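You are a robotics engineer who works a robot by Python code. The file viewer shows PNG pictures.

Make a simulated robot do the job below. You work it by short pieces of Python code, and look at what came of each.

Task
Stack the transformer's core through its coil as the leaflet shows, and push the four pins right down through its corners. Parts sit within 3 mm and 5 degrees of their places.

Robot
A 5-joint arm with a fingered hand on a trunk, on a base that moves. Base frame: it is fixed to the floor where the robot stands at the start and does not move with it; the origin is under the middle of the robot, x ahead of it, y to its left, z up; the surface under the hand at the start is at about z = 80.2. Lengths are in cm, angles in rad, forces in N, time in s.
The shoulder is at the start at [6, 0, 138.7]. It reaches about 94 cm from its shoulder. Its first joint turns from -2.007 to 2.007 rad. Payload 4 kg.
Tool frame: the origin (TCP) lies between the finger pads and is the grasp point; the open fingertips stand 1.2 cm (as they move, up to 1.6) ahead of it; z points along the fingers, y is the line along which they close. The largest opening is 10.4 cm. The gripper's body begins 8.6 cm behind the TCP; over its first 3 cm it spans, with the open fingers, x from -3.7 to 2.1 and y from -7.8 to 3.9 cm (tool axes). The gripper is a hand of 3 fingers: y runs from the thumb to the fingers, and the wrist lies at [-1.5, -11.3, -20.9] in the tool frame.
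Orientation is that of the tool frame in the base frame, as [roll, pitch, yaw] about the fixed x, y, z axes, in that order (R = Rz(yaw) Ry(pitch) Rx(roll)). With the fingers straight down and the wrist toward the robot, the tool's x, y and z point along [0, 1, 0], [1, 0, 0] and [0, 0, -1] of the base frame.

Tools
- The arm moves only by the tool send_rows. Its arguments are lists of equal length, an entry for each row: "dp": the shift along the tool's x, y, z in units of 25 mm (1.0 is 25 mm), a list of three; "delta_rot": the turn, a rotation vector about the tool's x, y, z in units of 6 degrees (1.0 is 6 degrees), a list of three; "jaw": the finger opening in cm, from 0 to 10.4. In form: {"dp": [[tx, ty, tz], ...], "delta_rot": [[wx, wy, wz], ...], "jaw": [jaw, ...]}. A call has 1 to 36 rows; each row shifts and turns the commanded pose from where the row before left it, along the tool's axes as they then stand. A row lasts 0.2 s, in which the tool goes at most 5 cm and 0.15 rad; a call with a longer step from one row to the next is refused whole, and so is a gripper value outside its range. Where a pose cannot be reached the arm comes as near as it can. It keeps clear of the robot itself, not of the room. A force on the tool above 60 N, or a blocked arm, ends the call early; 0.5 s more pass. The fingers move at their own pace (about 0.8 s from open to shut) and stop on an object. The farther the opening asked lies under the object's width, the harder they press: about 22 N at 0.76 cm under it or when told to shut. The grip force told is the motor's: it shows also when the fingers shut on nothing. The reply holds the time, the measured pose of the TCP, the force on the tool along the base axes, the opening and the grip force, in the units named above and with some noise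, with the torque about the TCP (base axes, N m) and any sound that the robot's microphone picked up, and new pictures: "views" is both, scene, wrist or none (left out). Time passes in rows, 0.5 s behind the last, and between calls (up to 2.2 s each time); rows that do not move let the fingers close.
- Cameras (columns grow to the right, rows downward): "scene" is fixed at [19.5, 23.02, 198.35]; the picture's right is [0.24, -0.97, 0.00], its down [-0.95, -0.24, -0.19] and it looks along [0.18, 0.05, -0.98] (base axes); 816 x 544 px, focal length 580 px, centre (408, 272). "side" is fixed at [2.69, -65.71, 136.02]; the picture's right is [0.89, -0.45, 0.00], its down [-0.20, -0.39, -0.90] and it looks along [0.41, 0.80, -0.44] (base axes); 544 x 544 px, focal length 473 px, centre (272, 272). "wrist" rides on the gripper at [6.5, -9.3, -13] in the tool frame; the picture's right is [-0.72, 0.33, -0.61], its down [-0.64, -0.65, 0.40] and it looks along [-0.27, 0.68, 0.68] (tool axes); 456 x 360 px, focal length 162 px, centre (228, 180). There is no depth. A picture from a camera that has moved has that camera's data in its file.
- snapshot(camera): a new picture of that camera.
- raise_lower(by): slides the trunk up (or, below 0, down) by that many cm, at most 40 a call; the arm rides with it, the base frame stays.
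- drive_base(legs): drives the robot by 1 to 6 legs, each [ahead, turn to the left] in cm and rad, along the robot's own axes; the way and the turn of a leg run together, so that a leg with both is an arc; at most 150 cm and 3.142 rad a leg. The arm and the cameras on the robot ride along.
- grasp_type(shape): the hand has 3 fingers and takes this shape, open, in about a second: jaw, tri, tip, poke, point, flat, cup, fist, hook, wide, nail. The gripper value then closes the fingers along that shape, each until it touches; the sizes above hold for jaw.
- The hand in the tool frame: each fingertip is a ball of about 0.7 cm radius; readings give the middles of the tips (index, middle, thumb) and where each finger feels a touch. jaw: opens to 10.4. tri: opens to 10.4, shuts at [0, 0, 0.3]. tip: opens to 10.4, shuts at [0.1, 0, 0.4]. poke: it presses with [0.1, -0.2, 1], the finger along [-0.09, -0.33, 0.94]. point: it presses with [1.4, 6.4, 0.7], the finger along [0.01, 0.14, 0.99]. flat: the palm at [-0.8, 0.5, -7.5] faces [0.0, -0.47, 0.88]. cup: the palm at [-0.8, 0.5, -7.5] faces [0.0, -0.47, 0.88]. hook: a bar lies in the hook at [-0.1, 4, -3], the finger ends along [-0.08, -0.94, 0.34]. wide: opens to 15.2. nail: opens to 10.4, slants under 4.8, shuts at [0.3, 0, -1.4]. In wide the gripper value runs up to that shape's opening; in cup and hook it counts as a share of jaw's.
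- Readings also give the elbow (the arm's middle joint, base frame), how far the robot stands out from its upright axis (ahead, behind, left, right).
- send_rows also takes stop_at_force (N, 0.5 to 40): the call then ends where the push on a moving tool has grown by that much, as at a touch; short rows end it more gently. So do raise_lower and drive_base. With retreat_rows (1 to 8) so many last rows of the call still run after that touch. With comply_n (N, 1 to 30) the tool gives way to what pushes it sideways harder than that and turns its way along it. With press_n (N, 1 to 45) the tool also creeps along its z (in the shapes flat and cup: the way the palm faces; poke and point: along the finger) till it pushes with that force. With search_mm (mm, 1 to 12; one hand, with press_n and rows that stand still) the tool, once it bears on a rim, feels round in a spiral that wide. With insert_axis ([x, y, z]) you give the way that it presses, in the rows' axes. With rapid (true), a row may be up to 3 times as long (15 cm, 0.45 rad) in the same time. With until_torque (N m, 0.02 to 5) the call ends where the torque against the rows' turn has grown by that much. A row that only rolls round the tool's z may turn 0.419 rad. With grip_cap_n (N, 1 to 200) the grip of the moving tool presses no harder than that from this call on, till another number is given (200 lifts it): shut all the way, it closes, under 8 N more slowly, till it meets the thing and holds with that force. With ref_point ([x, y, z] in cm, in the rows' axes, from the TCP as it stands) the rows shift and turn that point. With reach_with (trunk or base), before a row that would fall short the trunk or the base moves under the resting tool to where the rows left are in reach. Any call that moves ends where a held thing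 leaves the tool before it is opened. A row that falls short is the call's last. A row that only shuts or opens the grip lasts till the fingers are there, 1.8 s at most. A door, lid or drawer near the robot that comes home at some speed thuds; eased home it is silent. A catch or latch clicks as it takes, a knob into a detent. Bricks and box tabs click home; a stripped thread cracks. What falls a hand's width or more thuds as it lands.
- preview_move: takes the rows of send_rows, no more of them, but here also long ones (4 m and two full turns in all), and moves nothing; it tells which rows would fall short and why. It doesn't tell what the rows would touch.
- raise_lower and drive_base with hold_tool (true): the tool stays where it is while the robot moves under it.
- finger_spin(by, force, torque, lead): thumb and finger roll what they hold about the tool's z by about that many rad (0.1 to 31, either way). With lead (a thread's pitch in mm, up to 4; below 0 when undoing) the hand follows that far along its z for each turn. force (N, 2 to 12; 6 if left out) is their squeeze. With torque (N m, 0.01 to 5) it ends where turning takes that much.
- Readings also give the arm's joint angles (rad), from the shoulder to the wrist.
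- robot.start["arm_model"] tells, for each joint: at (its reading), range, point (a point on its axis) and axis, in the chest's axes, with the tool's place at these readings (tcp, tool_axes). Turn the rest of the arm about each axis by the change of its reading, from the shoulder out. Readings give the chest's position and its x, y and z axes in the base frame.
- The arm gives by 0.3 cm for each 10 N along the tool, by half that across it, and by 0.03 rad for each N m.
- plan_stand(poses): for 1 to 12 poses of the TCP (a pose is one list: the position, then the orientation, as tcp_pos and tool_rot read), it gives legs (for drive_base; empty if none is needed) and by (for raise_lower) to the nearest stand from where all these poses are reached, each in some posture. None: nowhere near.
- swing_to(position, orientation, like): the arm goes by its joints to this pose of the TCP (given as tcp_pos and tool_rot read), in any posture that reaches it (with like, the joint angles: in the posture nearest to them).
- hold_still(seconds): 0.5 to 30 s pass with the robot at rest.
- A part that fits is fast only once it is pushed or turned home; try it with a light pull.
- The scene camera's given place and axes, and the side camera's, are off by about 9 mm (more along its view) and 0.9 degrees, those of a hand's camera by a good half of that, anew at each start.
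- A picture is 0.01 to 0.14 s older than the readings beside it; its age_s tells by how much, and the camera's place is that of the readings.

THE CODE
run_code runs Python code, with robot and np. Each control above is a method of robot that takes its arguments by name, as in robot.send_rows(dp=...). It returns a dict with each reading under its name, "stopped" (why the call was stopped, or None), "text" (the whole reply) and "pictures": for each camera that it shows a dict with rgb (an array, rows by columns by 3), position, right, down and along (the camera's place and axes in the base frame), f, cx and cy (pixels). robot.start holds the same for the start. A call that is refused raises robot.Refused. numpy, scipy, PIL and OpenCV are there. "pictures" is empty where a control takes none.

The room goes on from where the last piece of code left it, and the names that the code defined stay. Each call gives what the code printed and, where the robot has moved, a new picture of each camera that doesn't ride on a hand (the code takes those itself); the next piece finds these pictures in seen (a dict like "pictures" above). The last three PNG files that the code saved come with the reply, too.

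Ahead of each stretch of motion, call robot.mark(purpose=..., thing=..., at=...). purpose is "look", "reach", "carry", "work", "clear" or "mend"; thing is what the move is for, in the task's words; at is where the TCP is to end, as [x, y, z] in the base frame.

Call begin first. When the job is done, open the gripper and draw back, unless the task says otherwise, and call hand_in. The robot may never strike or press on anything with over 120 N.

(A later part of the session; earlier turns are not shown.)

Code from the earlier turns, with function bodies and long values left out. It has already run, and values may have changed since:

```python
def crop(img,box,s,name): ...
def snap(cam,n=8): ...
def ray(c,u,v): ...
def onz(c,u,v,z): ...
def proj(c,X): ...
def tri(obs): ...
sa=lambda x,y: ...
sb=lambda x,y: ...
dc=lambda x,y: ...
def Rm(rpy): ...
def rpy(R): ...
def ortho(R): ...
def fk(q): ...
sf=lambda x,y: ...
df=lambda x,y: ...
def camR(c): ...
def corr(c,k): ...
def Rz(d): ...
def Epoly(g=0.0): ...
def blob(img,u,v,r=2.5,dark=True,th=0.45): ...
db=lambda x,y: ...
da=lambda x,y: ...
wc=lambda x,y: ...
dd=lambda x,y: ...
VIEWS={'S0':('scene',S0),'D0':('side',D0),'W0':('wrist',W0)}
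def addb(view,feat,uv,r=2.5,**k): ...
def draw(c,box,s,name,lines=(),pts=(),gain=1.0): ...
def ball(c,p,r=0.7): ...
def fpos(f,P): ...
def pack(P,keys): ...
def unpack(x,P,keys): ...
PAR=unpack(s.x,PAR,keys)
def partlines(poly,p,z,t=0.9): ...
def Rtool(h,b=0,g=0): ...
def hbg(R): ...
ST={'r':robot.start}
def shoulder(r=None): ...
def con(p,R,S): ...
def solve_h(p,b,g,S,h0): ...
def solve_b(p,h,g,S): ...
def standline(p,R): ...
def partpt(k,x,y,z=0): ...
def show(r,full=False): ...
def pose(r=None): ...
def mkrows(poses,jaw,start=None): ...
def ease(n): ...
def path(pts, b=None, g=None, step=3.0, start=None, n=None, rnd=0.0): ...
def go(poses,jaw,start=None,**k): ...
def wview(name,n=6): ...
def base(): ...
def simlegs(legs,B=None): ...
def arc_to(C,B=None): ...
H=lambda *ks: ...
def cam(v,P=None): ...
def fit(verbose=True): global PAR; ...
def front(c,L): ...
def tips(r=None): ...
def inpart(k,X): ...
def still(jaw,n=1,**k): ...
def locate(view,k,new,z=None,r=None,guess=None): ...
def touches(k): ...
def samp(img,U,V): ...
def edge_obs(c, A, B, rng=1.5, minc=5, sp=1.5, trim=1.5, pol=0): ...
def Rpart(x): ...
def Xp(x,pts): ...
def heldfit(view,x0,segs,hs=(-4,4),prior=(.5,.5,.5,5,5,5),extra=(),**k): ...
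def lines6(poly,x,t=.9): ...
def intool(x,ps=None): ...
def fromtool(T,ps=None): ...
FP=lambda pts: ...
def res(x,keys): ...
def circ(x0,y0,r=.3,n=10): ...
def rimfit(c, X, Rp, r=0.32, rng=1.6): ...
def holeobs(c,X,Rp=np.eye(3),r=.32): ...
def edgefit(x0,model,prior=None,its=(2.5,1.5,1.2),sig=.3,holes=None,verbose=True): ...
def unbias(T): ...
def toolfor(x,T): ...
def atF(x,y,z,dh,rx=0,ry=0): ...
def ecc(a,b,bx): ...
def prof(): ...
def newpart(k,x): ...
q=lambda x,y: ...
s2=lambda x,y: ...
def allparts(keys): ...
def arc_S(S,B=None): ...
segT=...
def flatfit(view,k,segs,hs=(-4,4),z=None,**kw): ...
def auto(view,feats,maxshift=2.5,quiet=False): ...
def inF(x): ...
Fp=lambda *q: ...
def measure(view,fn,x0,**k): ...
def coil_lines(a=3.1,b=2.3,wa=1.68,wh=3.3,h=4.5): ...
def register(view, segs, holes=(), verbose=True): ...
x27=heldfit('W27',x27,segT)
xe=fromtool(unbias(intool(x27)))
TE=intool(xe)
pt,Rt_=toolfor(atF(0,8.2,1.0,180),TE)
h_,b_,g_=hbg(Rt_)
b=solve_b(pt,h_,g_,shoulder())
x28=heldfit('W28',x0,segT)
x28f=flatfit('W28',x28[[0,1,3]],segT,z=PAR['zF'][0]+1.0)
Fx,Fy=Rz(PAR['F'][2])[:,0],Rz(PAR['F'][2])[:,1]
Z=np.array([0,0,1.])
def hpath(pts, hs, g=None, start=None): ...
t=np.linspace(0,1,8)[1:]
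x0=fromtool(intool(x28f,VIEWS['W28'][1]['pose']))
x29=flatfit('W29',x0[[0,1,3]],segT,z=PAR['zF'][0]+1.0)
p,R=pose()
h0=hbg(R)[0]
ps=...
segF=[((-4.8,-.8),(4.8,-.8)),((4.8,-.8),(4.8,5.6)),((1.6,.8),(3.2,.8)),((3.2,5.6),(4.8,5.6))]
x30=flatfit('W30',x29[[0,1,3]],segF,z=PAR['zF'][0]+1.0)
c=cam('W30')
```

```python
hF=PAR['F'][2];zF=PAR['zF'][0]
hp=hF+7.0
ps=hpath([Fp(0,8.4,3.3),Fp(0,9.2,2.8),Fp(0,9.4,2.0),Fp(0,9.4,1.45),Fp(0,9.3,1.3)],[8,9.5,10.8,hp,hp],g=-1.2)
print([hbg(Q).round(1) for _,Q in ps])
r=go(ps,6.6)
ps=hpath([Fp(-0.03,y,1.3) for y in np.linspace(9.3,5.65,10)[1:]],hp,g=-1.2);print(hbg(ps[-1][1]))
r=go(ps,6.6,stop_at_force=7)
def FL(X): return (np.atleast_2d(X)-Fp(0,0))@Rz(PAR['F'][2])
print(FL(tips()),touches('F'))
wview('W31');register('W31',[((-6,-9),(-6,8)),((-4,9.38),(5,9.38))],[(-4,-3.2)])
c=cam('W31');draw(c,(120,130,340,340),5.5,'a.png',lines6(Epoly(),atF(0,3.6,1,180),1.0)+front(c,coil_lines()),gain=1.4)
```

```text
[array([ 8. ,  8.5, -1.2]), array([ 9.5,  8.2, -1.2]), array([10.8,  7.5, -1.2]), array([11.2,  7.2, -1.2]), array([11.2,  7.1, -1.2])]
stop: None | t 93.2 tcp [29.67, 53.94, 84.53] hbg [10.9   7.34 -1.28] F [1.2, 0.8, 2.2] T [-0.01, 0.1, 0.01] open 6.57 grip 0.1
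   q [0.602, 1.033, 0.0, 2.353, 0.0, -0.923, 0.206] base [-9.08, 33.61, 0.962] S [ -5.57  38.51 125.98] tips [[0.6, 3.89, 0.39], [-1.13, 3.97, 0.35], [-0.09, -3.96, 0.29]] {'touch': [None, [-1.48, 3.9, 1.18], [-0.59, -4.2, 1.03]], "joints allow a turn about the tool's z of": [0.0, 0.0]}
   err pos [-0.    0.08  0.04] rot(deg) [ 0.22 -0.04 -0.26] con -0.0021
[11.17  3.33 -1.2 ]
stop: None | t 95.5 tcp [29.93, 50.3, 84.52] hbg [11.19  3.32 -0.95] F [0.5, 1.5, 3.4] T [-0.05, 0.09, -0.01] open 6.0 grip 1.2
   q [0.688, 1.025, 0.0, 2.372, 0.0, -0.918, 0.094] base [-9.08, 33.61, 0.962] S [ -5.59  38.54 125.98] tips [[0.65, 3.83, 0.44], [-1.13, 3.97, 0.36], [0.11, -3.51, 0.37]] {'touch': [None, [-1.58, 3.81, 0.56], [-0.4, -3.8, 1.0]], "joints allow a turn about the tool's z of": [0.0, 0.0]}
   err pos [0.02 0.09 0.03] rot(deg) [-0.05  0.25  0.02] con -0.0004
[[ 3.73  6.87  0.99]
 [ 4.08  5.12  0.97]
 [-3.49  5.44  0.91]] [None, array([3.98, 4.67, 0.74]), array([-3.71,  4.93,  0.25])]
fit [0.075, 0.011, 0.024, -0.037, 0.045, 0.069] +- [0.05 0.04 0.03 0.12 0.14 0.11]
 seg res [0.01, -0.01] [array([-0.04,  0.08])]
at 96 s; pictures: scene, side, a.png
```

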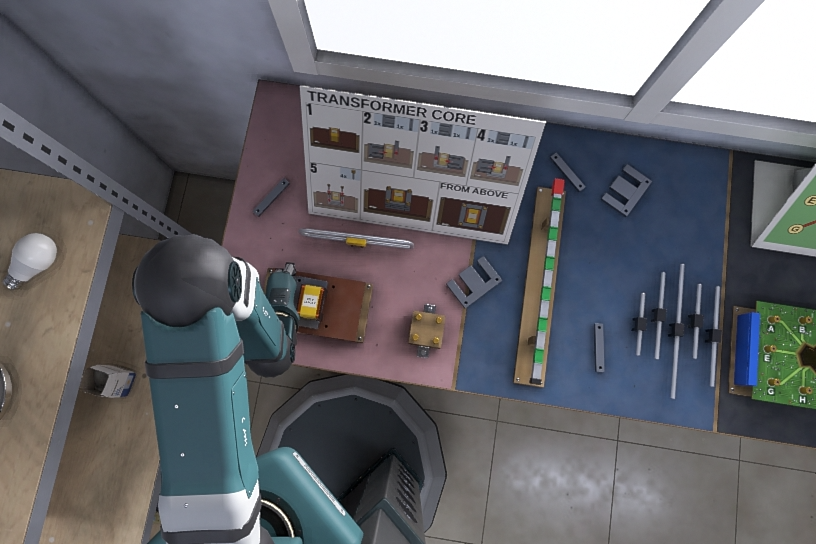

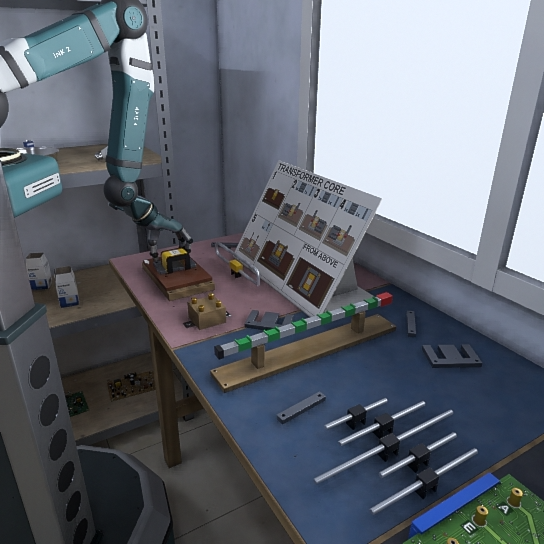

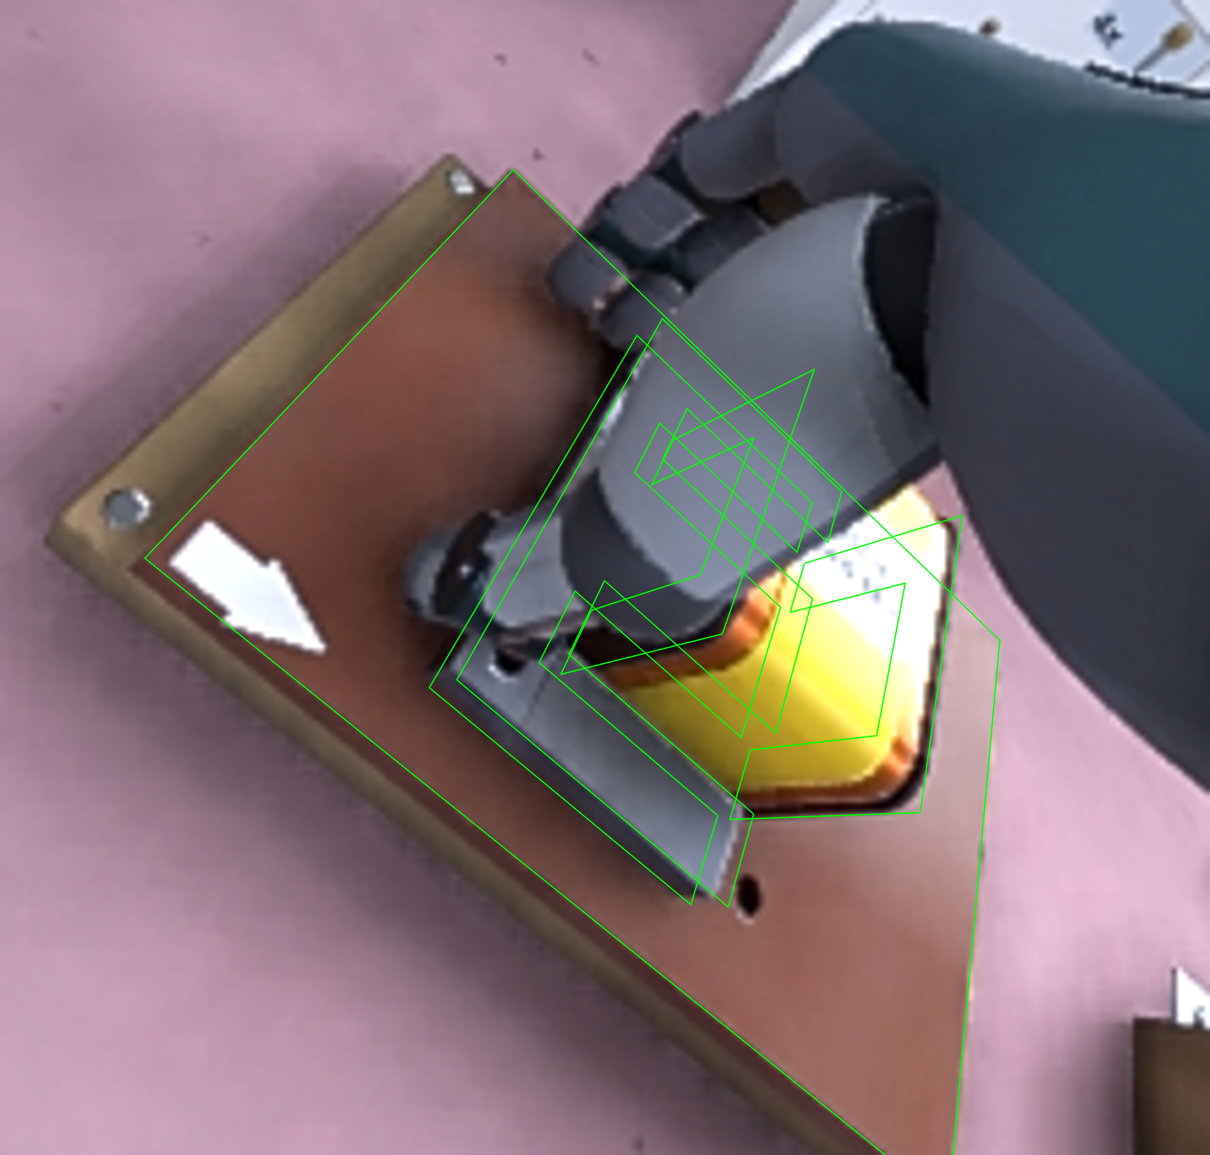

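```python
segP=[((4.8,-.6),(4.8,5.6)),((3.2,1.2),(3.2,5.6)),((3.2,5.6),(4.8,5.6)),((-3.2,-.8),(-1.2,-.8)),((3.9,-.8),(4.8,-.8))]
x=atF(0.05,3.85,1,180);x31=flatfit('W31',x[[0,1,3]],segP,hs=(),z=zF+1.0) if False else None
def flatF(view,xF,dh,layer,segs,hs=(),zs=.02,**kw):
    c=cam(view)
    def X(x): return atF(x[0],x[1],layer+x[3],dh+x[2])
    m=lambda x:[(c,*Xp(X(x),[a+(0,)*(3-len(a)),b+(0,)*(3-len(b))])) for a,b in segs]
    return edgefit(np.r_[xF,0],m,np.array([.4,.4,3,zs]),holes=(lambda x:[(c,Xp(X(x),(s,0,0))[0]) for s in hs]) if hs else None,**kw)
e=flatF('W31',[0.05,3.85,0],180,1,segP)
p,R=pose();h0=hbg(R)[0]
d=e[1]-3.2-0.15
ps=hpath([p+Z*.15,p+Z*.15-Fy*d*.35,p+Z*.15-Fy*d*.7,p+Z*.15-Fy*d],h0-e[2]*.7)
r=go(ps,6.6,stop_at_force=7)
print(FL(tips()),touches('F'))
wview('W32');register('W32',[((-6,-9),(-6,8)),((-4,9.38),(5,9.38))],[(-4,-3.2)] if False else ())
e=flatF('W32',[e[0],3.35,0],180,1,segP)
c=cam('W32');draw(c,(120,130,340,340),5.5,'a.png',lines6(Epoly(),atF(e[0],e[1],1,180+e[2]),1.0)+front(c,coil_lines()),gain=1.4)
VIEWS['D1']=('side',snap('side',6));c=cam('D1');draw(c,(130,220,220,305),12,'b.png',lines6(Epoly(),atF(e[0],e[1],1,180+e[2]),1.0),gain=1.5)
```

```text
fit [0.122, 3.654, -1.512, -0.099] +- [0.02 0.03 0.21 0.06]
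 seg res [-0.05, 0.39, -0.1, 0.06, 0.07] 
stop: None | t 97.0 tcp [29.96, 50.09, 84.44] hbg [12.23  2.23 -1.01] F [0.1, 0.7, -0.2] T [0.02, -0.03, -0.05] open 6.46 grip 1.3
   q [0.691, 1.025, 0.0, 2.375, 0.0, -0.923, 0.065] base [-9.08, 33.61, 0.962] S [ -5.57  38.53 125.98] tips [[0.65, 3.83, 0.44], [-1.13, 3.97, 0.36], [0.07, -3.75, 0.43]] {'touch': [None, [-1.73, 3.86, 0.35], [-0.6, -3.89, 0.35]], "joints allow a turn about the tool's z of": [0.0, 0.0]}
   err pos [ 0.01  0.09 -0.23] rot(deg) [-0.04 -0.07 -0.01] con -0.0039
[[ 3.72  6.72  0.9 ]
 [ 4.11  4.98  0.92]
 [-3.7   5.08  0.76]] [None, array([4.08, 4.37, 0.9 ]), array([-3.75,  4.4 ,  0.81])]
fit [-0.015, 0.046, -0.018, -0.026, -0.013, 0.013] +- [0.05 0.04 0.08 0.11 0.11 0.09]
 seg res [0.01, -0.01] 
fit [-0.001, 3.387, 0.411, -0.01] +- [0.02 0.02 0.24 0.03]
 seg res [-0.07, 0.35, -0.23, 0.14, 0.24]
at 97 s; pictures: scene, side, a.png, b.png
```

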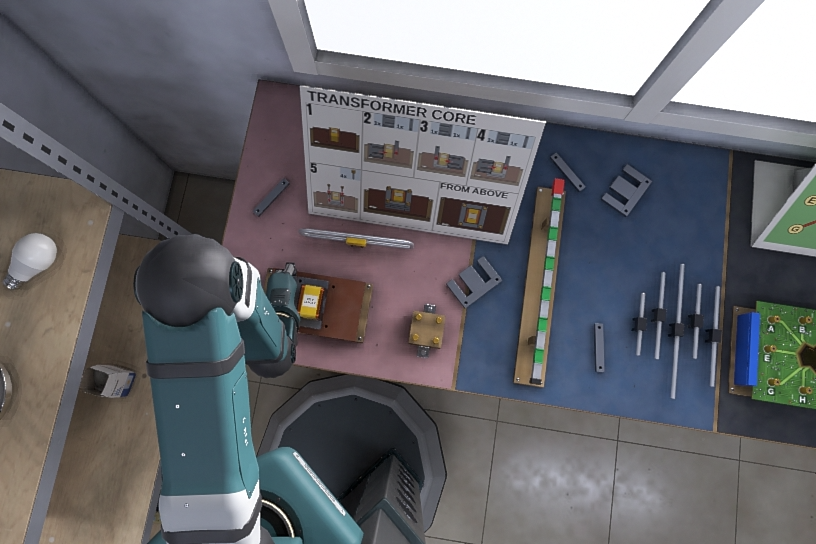

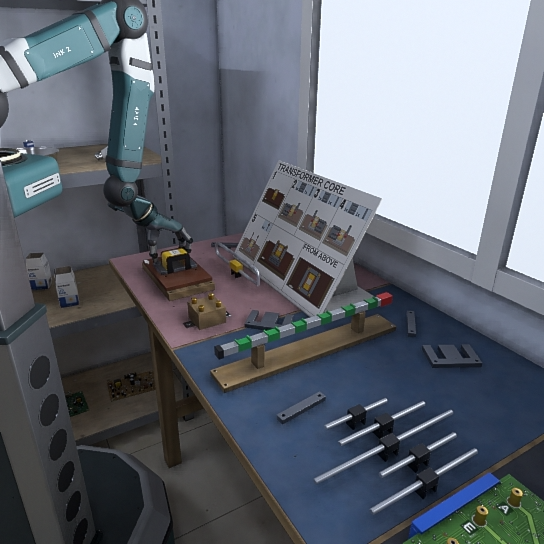

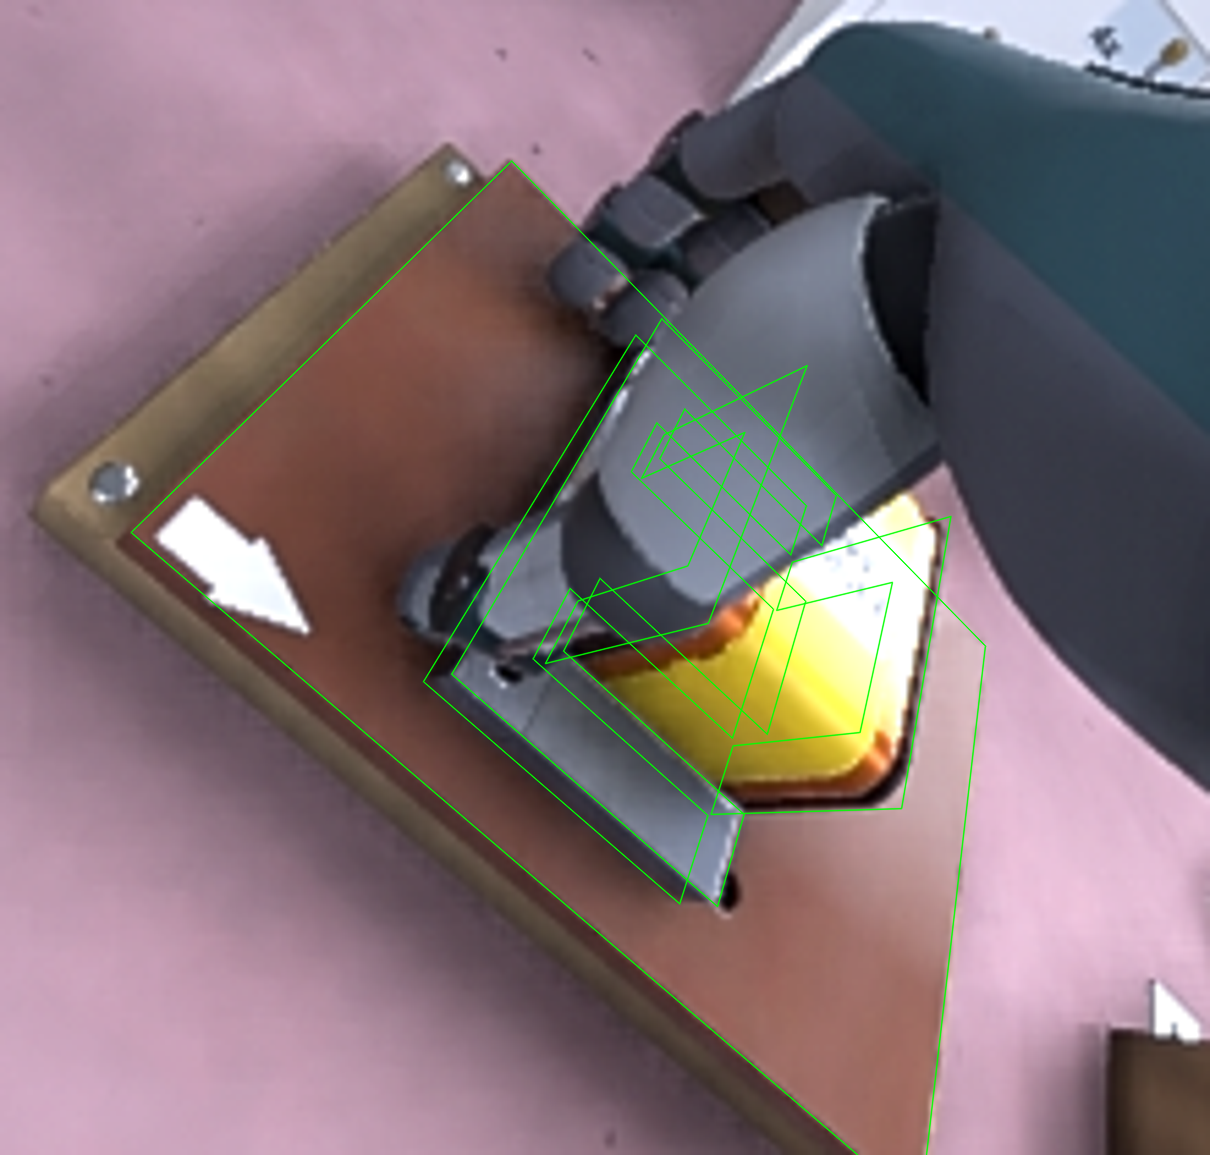

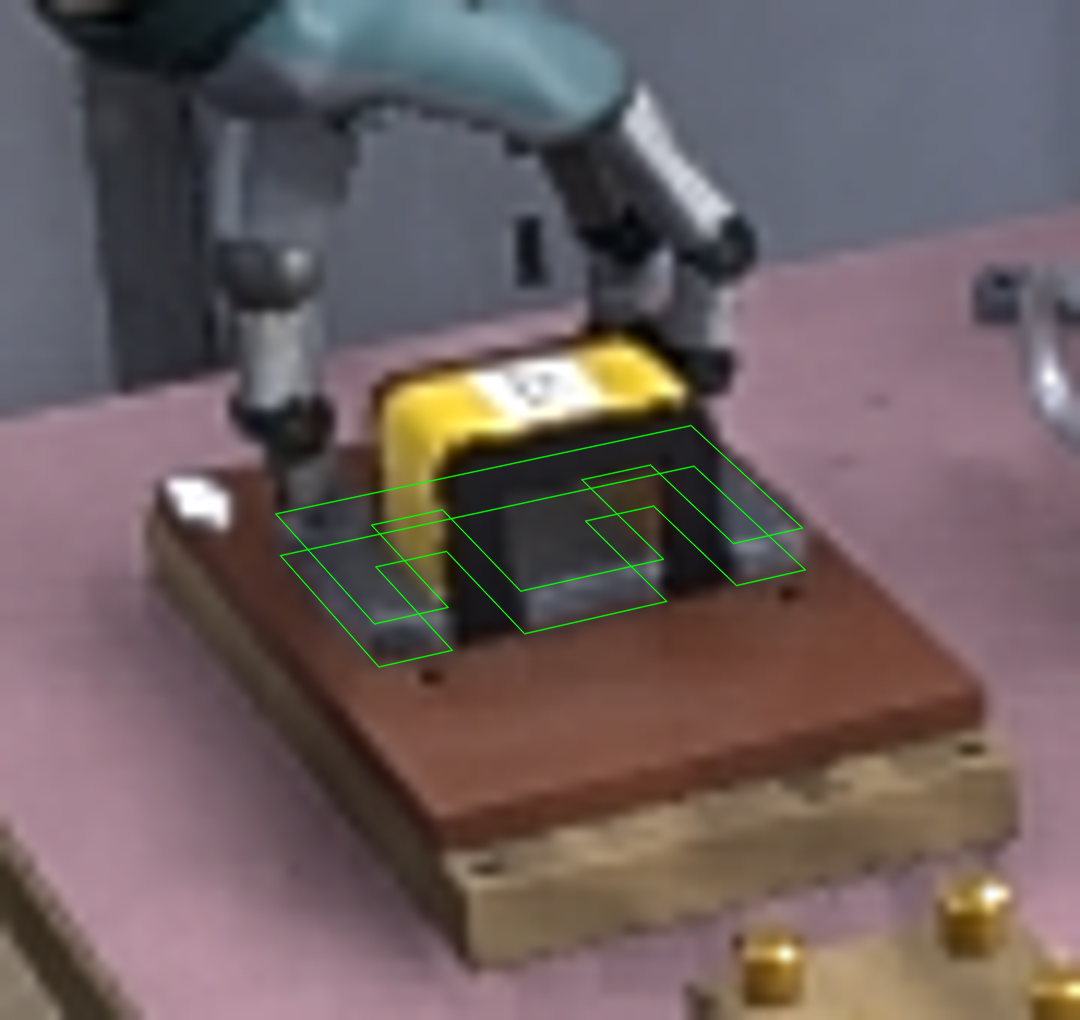

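```python
p,R=pose();h0=hbg(R)[0]
ps=hpath([p+Z*.05-Fy*.09,p+Z*.05-Fy*.18],h0-.2)
r=go(ps,6.6)
print(FL(tips()),touches('F'))
wview('W33');register('W33',[((-6,-9),(-6,8)),((-4,9.38),(5,9.38))],verbose=False)
e=flatF('W33',[0,3.22,0],180,1,segP)
```

```text
stop: None | t 97.9 tcp [29.96, 49.79, 84.5] hbg [12.12  2.06 -1.06] F [0.6, 0.7, -0.1] T [-0.01, 0.02, 0.01] open 6.31 grip 0.7
   q [0.695, 1.025, 0.0, 2.377, 0.0, -0.925, 0.061] base [-9.08, 33.61, 0.962] S [ -5.56  38.53 125.98] tips [[0.67, 3.91, 0.46], [-1.06, 4.03, 0.4], [0.06, -3.97, 0.26]] {'touch': [None, [-1.7, 4.07, 0.33], [-0.73, -4.1, 0.21]], "joints allow a turn about the tool's z of": [0.0, 0.0]}
   err pos [-0.01 -0.12  0.01] rot(deg) [-0.28 -0.12  0.08] con -0.0027
[[ 3.78  6.45  0.95]
 [ 4.14  4.75  0.95]
 [-3.94  4.74  0.98]] [None, array([4.26, 4.12, 1.  ]), array([-3.96,  3.94,  1.  ])]
fit [-0.013, 3.202, 0.621, -0.004] +- [0.02 0.02 0.21 0.02]
 seg res [-0.17, 0.41, -0.13, 0.07, 0.29]
at 98 s; pictures: scene, side
```

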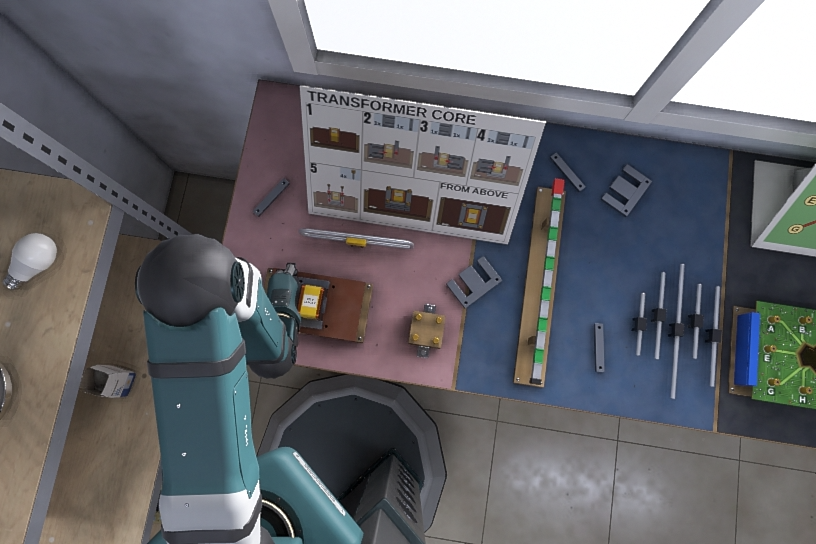

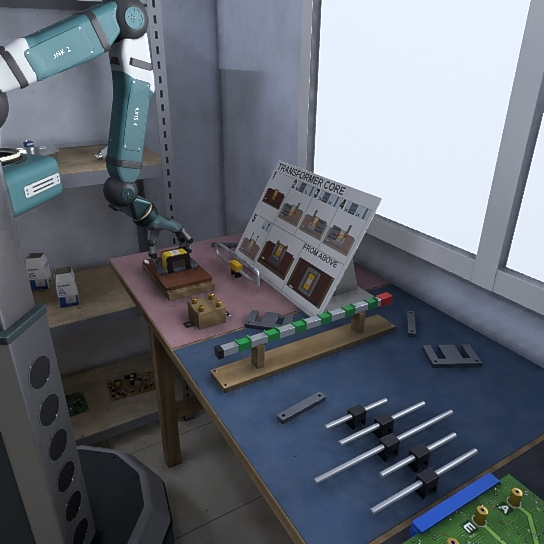

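```python
LAY={'E_1':(e[0],e[1],1,180+e[2])}
robot.mark(purpose='clear',thing='first E plate of the core',at=[31,53,88])
p,R=pose()
ps=path([p+Fy*.8+Z*.3,p+Fy*1.5+Z*2.5,[34,55,88.3],[42,60.5,88.3]],b=-2,g=-.5,step=2.5,rnd=1.5)
r=go(ps,6.6)
robot.mark(purpose='reach',thing='first I plate of the core',at=[50.3,57.6,81.3])
r=show(robot.grasp_type(shape='tip'))
wview('W34');auto('W34',H('I1'));fit(False);print(PAR['I1'])
def uv(h): a=np.radians(h);return np.array([np.cos(a),np.sin(a),0]),np.array([-np.sin(a),np.cos(a),0])
def tip_pose(X,off,b,g,z,h0=20):
    # TCP pose that puts the tool point off over X
    p=np.r_[X[:2],z];S=shoulder();h=h0
    for i in range(5):
        h=solve_h(p,b,g,S,h);R=Rtool(h,b,g);p=np.r_[(X-R@off)[:2],z]
    return p,R
bI=solve_b(Fp(0,-3.2,1.2),hF,0,shoulder());print('lean at the coil',bI)
c0=partpt('I1',0,0);u,n=uv(PAR['I1'][2]);piv=c0+2.28*u
hend=solve_h(np.array([50.3,57.6,81.3]),bI,0,shoulder(),20);print(hend)
th=np.array([0,-4.0,.3])
arc=[tip_pose(piv-6.18*uv(h)[0]+1.45*uv(h)[1],th,bI,-.7,81.65) for h in np.linspace(PAR['I1'][2]-7,hend,11)]
print(np.array([np.r_[q,hbg(Q)] for q,Q in arc]))
c=cam('W34');draw(c,(0,0,456,360),3,'a.png',allparts(['I1']),gain=1.2)
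```

```text
stop: None | t 100.0 tcp [41.99, 60.5, 88.34] hbg [25.82 -2.01 -0.66] F [0.4, -0.3, 0.1] T [-0.02, 0.01, 0.02] open 6.45 grip 0.1
   q [0.55, 0.935, 0.0, 1.99, 0.0, -0.443, -0.054] base [-9.08, 33.61, 0.962] S [ -5.57  38.52 125.98] tips [[0.58, 3.97, 0.35], [-1.06, 4.03, 0.4], [0.01, -3.98, 0.31]] {"joints allow a turn about the tool's z of": [0.0, 0.0]}
   err pos [-0.01  0.    0.04] rot(deg) [ 0.07 -0.15 -0.18] con -0.0025
stop: None | t 100.9 tcp [41.99, 60.5, 88.32] hbg [25.65 -1.83 -0.84] F [-0.8, 0.7, -0.1] T [-0.02, -0.03, -0.02] open 9.12 grip 0.1
   q [0.55, 0.935, 0.0, 1.99, 0.0, -0.443, -0.054] base [-9.08, 33.61, 0.962] S [ -5.56  38.52 125.98] tips [[-0.01, 5.75, 0.22], [-0.81, -0.38, -4.23], [0.01, -5.9, 0.2]] {}
W34 ('I1', -4, 0) [207.6 199.9] shift [-1.12 -0.84] True
W34 ('I1', 4, 0) [239.1 197.8] shift [-4.03 -4.41] False
[ 50.31  59.58 -27.1 ]
lean at the coil -1.3160699831738816
19.278518010147614
[[51.65 64.92 81.65 25.25 -1.32 -0.7 ]
 [51.24 64.48 81.65 25.03 -1.32 -0.7 ]
 [50.87 64.01 81.65 24.76 -1.32 -0.7 ]
 [50.55 63.5  81.65 24.44 -1.32 -0.7 ]
 [50.28 62.96 81.65 24.07 -1.32 -0.7 ]
 [50.05 62.39 81.65 23.65 -1.32 -0.7 ]
 [49.89 61.79 81.65 23.19 -1.32 -0.7 ]
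 [49.77 61.18 81.65 22.68 -1.32 -0.7 ]
 [49.71 60.56 81.65 22.14 -1.32 -0.7 ]
 [49.7  59.94 81.65 21.58 -1.32 -0.7 ]
 [49.75 59.31 81.65 20.99 -1.32 -0.7 ]]
at 101 s; pictures: scene, side, a.png
```

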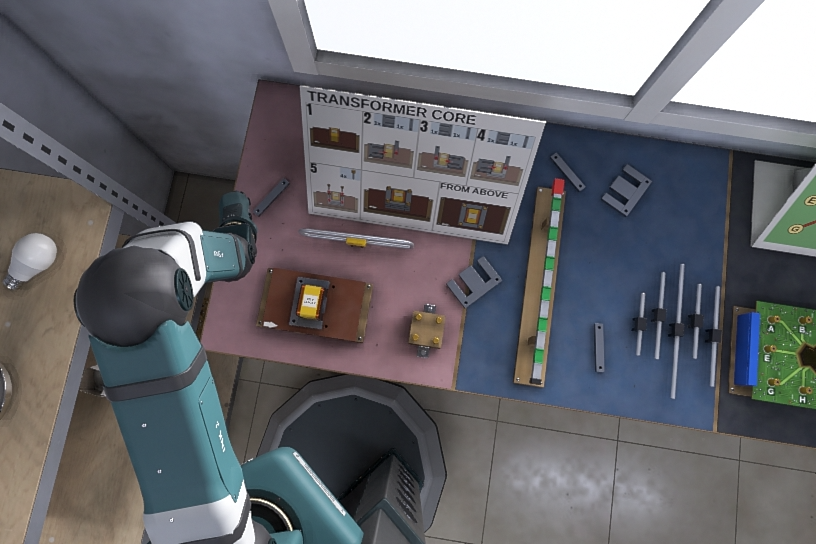

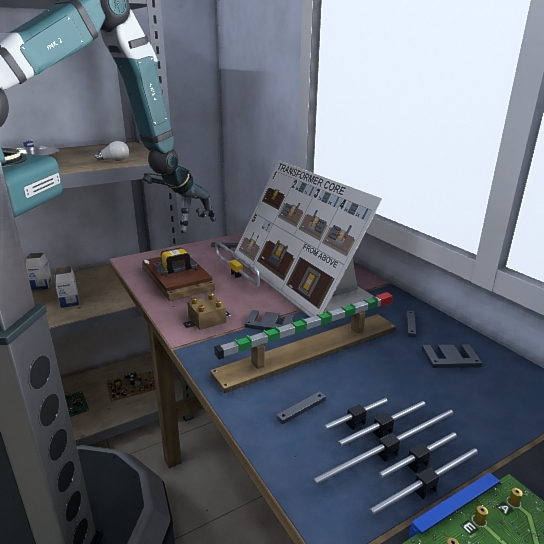

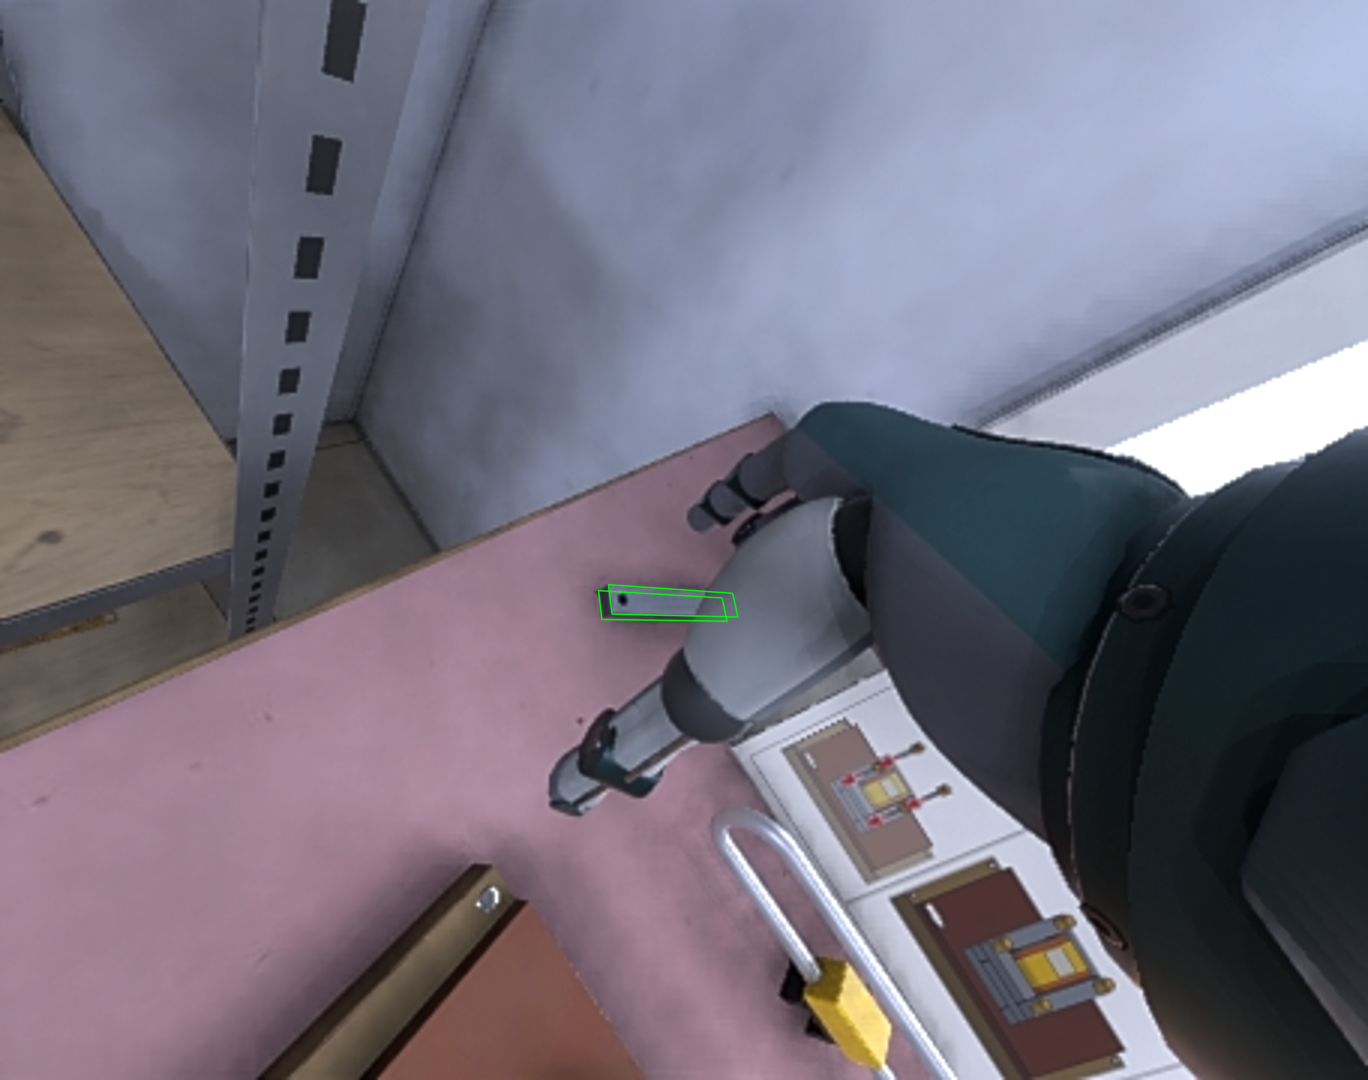

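```python
VIEWS['S3']=('scene',snap('scene',8))
ps=path([arc[0][0]+[-2,-.6,3.2],arc[0][0]+Z*1.0,arc[0][0]],b=bI,g=-.7,step=2.0,rnd=2)
r=go(ps,6.6)
robot.mark(purpose='work',thing='first I plate, turned for the grip',at=[float(v) for v in arc[-1][0]])
r=go(arc[1:],6.6,stop_at_force=6)
print(r.get('touch'))
p,R=pose()
robot.mark(purpose='reach',thing='first I plate of the core',at=[50.3,57.6,81.3])
ps=path([p+R[:,0]*.25],n=1);r=go(ps*3,[6.6,10.4,10.4])
wview('W35')
segI=[((-4.8,.8),(4.8,.8)),((-4.8,-.8),(-4.8,.8)),((-4.8,-.8),(-2,-.8))]
newpart('I1b',[*(piv-2.28*uv(hend)[0])[:2],hend])
c=cam('W35');draw(c,(140,130,290,320),6,'a.png',allparts(['I1b'])+[ball(c,p) for p in tips()],gain=1.3)
e=flatF('S3',[0,3.2,0.5],180,1,[((4.8,-.6),(4.8,5.6)),((-4.8,-.6),(-4.8,5.6)),((-4.8,-.8),(4.8,-.8)),((3.2,5.6),(4.8,5.6)),((-3.2,5.6),(-4.8,5.6))],hs=(4,),its=(1.2,1))
draw(cam('S3'),(280,265,345,340),12,'b.png',lines6(Epoly(),atF(*LAY['E_1']),1.0)[:1],gain=1.3)
```

```text
stop: None | t 105.7 tcp [51.52, 65.02, 81.69] hbg [25.52 -1.55 -0.55] F [0.3, 0.7, -0.5] T [-0.02, 0.0, 0.02] open 6.67 grip 0.1
   q [0.545, 1.243, 0.0, 1.471, 0.0, -0.229, -0.044] base [-9.08, 33.61, 0.962] S [ -5.57  38.52 125.98] tips [[0.13, 4.04, 0.43], [-0.98, -0.41, -4.66], [0.1, -4.06, 0.32]] {"joints allow a turn about the tool's z of": [0.0, 0.0]}
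   err pos [-0.13  0.1   0.04] rot(deg) [-0.27  0.04  0.28] con -0.0023
stop: None | t 108.8 tcp [49.9, 59.32, 81.61] hbg [21.06 -1.43 -0.78] F [-0.3, 0.0, 0.4] T [0.03, -0.01, 0.01] open 6.67 grip 0.0
   q [0.62, 1.194, 0.0, 1.628, 0.0, -0.339, -0.04] base [-9.08, 33.61, 0.962] S [ -5.56  38.52 125.98] tips [[0.13, 4.04, 0.43], [-0.98, -0.41, -4.66], [0.1, -4.06, 0.32]] {'touch': [None, None, [-0.68, -4.22, 0.39]], "joints allow a turn about the tool's z of": [0.0, 0.0]}
   err pos [ 0.15  0.01 -0.04] rot(deg) [-0.08 -0.12  0.07] con -0.0007
[None, None, [-0.68, -4.22, 0.39]]
stop: None | t 110.5 tcp [49.7, 59.57, 81.58] hbg [21.05 -1.2  -0.72] F [-0.4, 0.0, 0.2] T [-0.01, 0.0, 0.0] open 10.39 grip 0.0
   q [0.616, 1.196, 0.0, 1.627, 0.0, -0.339, -0.037] base [-9.08, 33.61, 0.962] S [ -5.56  38.52 125.98] tips [[0.07, 5.72, 0.18], [-0.98, -0.41, -4.66], [0.02, -5.96, 0.2]] {'mean force': [0.37, -0.07, -0.28], "joints allow a turn about the tool's z of": [0.0, 0.0]}
   err pos [-0.11  0.02 -0.02] rot(deg) [ 0.19  0.14 -0.3 ] con -0.0004
fit [-0.022, 3.163, 0.778, 0.003] +- [0.02 0.02 0.35 0.02]
 seg res [-0.24, 0.21, -0.14, 0.26, -0.34] [array([0.04, 0.01])]
at 110 s; pictures: scene, side, a.png, b.png
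```

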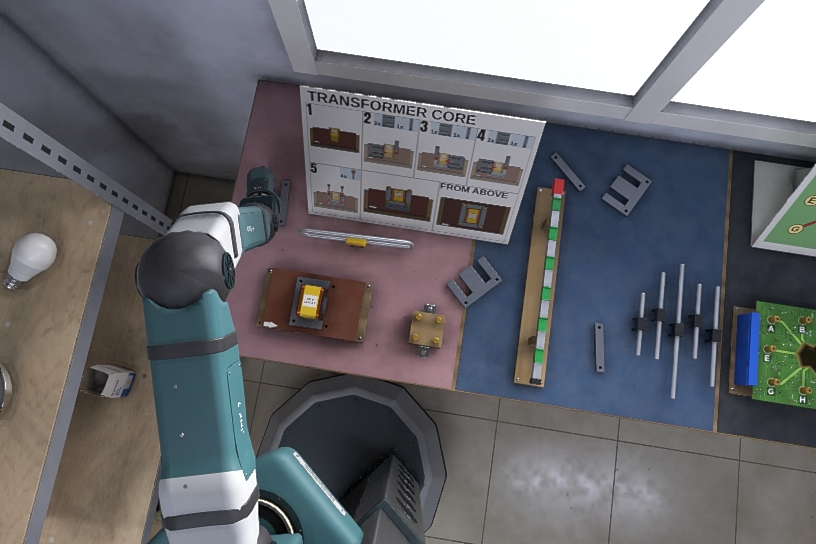

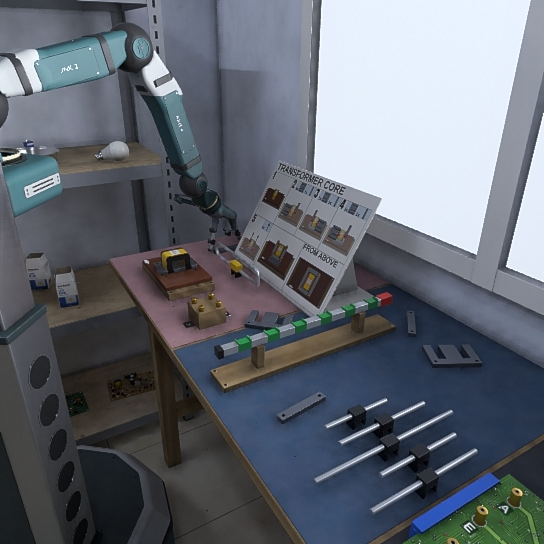

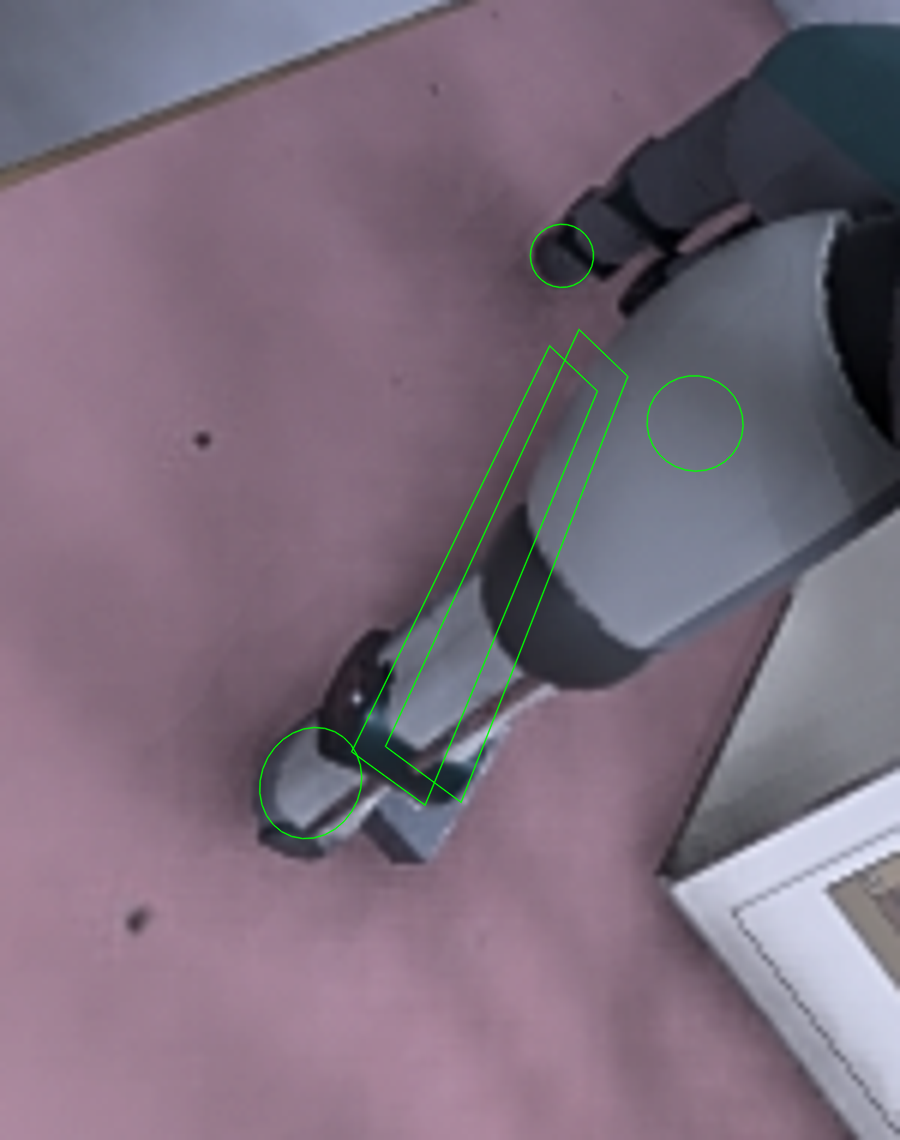

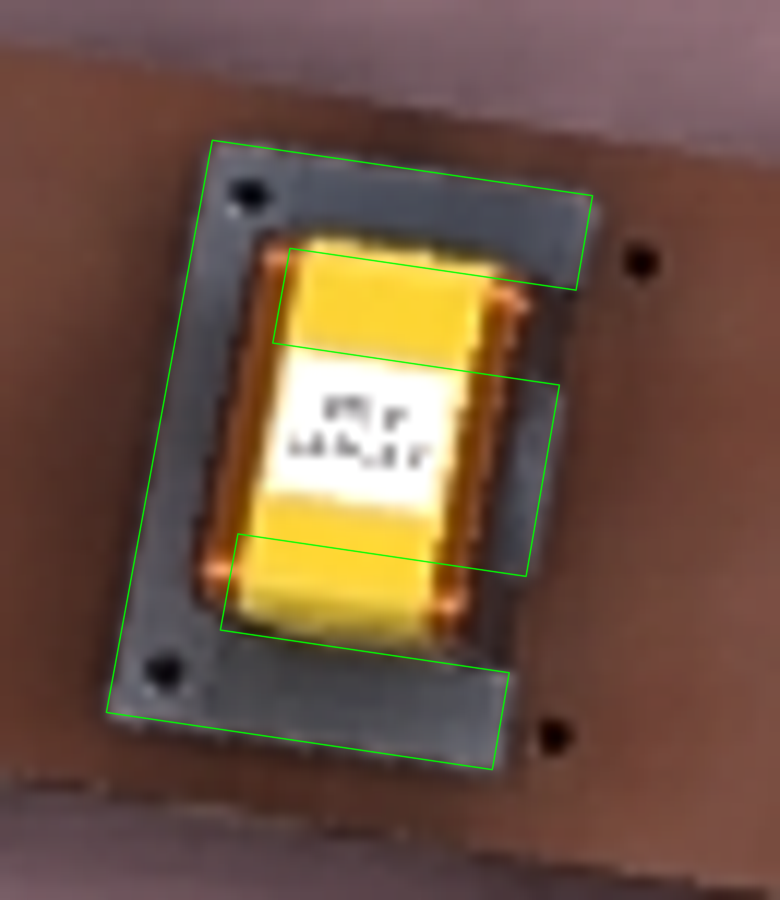

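```python
VIEWS['S4']=('scene',snap('scene',10))
def flatI(x0,items,holes=(),z=None,zs=.02,its=(2.5,1.5,1.2),**kw):
    # items: (view, a, b) edges in the part's frame; holes: (view, s)
    z=z or PAR['zt'][0];C={v:cam(v) for v in set([i[0] for i in items]+[h[0] for h in holes])}
    X=lambda x:np.r_[x[0],x[1],z+x[3],x[2],0,0];f=lambda a:tuple(a)+(0,)*(3-len(a))
    return edgefit(np.r_[x0,0],lambda x:[(C[v],*Xp(X(x),[f(a),f(b)])) for v,a,b in items],np.array([.6,.6,5,zs]),holes=(lambda x:[(C[v],Xp(X(x),(s,0,0))[0]) for v,s in holes]) if holes else None,its=its,**kw)[:3]
draw(cam('S4'),(255,165,315,240),12,'b.png',allparts(['I1b']),gain=1.3)
```

```text
at 110 s; pictures: b.png
```

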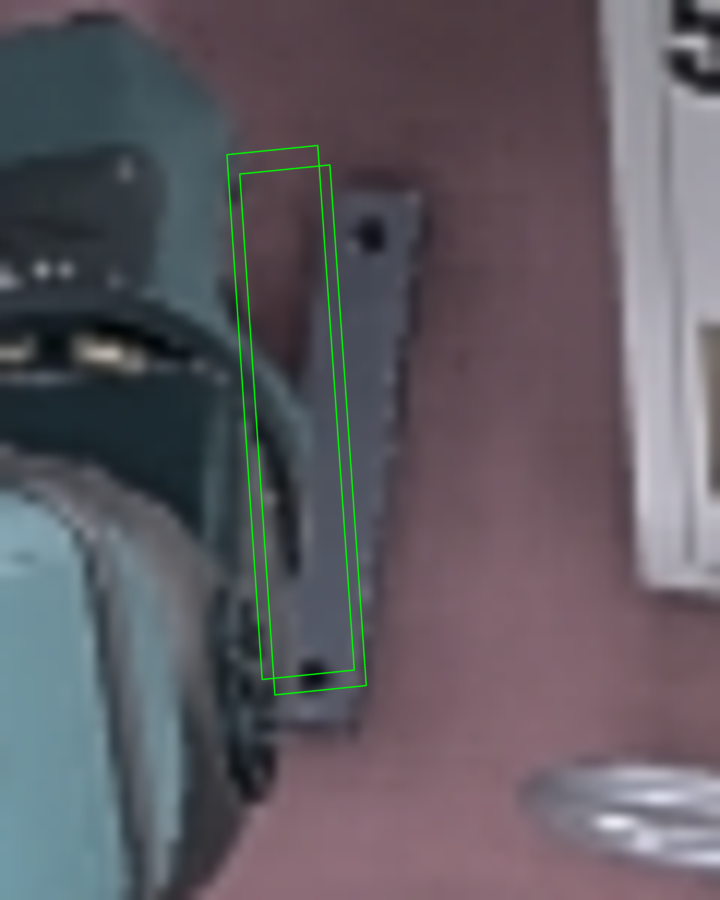

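```python
c=cam('S4');a=onz(c,255+314/12,165+674/12,81.2);b=onz(c,255+370/12,165+235/12,81.2)
e=flatI([*((a+b)/2)[:2],np.degrees(np.arctan2(*(b-a)[1::-1]))],[('S4',(1,.8),(4.8,.8)),('W35',(-4.8,-.8),(-3.4,-.8)),('W35',(-4.8,-.8),(-4.8,.3))],[('S4',-4),('S4',4)])
newpart('I1b',e)
def grip_pose(k,x,y,z,g,flip=False,off=(0.03,-0.11,0.2)):
    h=PAR[k][2]%360;h=h-180 if 90<h<270 else (h-360 if h>=270 else h)
    X=partpt(k,x,y);p=np.r_[X[:2],z];S=shoulder()
    for i in range(4):
        b=solve_b(p,h,g,S);R=Rtool(h,b,g);p=np.r_[(X-R@np.array(off))[:2],z]
    return p,R
pg,Rg=grip_pose('I1b',0,0,81.35,-0.2);print(pg,hbg(Rg))
p,R=pose();u,n=uv(e[2]);hh,bb,gg=hbg(Rg)
ps=path([p-u*.3+Z*.8,pg+n*1.0+Z*1.3,pg+Z*1.2,pg+Z*.5],b=bb,g=gg,n=6,rnd=.8)
tp=np.array(ST['r']['fingertips'])
for q,Q in ps: print(inpart('I1b',q+tp[[0,2]]@Q.T).ravel())
r=go(ps,10.4)
print(inpart('I1b',tips()))
wview('W36')
c=cam('W36');draw(c,(140,130,290,320),6,'a.png',allparts(['I1b'])+[ball(c,p) for p in tips()],gain=1.3)
```

```text
fit [49.578, 56.68, 8.318, -0.004] +- [0.02 0.02 0.27 0.02]
 seg res [0.05, 0.03, 0.09] [array([-0.05,  0.11]), array([-0.1 ,  0.21])]
[49.69 56.65 81.35] [ 8.32  5.95 -0.2 ]
[ 5.96  4.06  0.7  -5.46  1.64  0.54]
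[ 5.84  3.44  1.11 -5.67  1.45  0.97]
[ 5.82  2.2   1.24 -5.78  0.83  1.12]
[ 5.82  0.95  1.26 -5.84  0.2   1.17]
[ 5.83  0.18  0.94 -5.85 -0.09  0.86]
[ 5.83  0.04  0.49 -5.85 -0.01  0.43]
stop: None | t 112.1 tcp [49.73, 56.7, 82.01] hbg [ 8.53  5.79 -0.2 ] F [0.1, -0.7, -0.2] T [-0.03, -0.02, -0.03] open 10.39 grip 0.0
   q [0.674, 1.178, 0.0, 1.676, 0.0, -0.368, 0.168] base [-9.08, 33.61, 0.962] S [ -5.56  38.52 125.98] tips [[0.07, 5.72, 0.18], [-0.98, -0.41, -4.66], [0.02, -5.96, 0.2]] {"joints allow a turn about the tool's z of": [0.0, 0.0]}
   err pos [0.04 0.05 0.16] rot(deg) [-0.16 -0.03  0.21] con -0.0007
[[ 5.87  0.11  0.65]
 [-0.27 -1.45  5.34]
 [-5.81  0.02  0.59]]
at 112 s; pictures: scene, side, a.png
```

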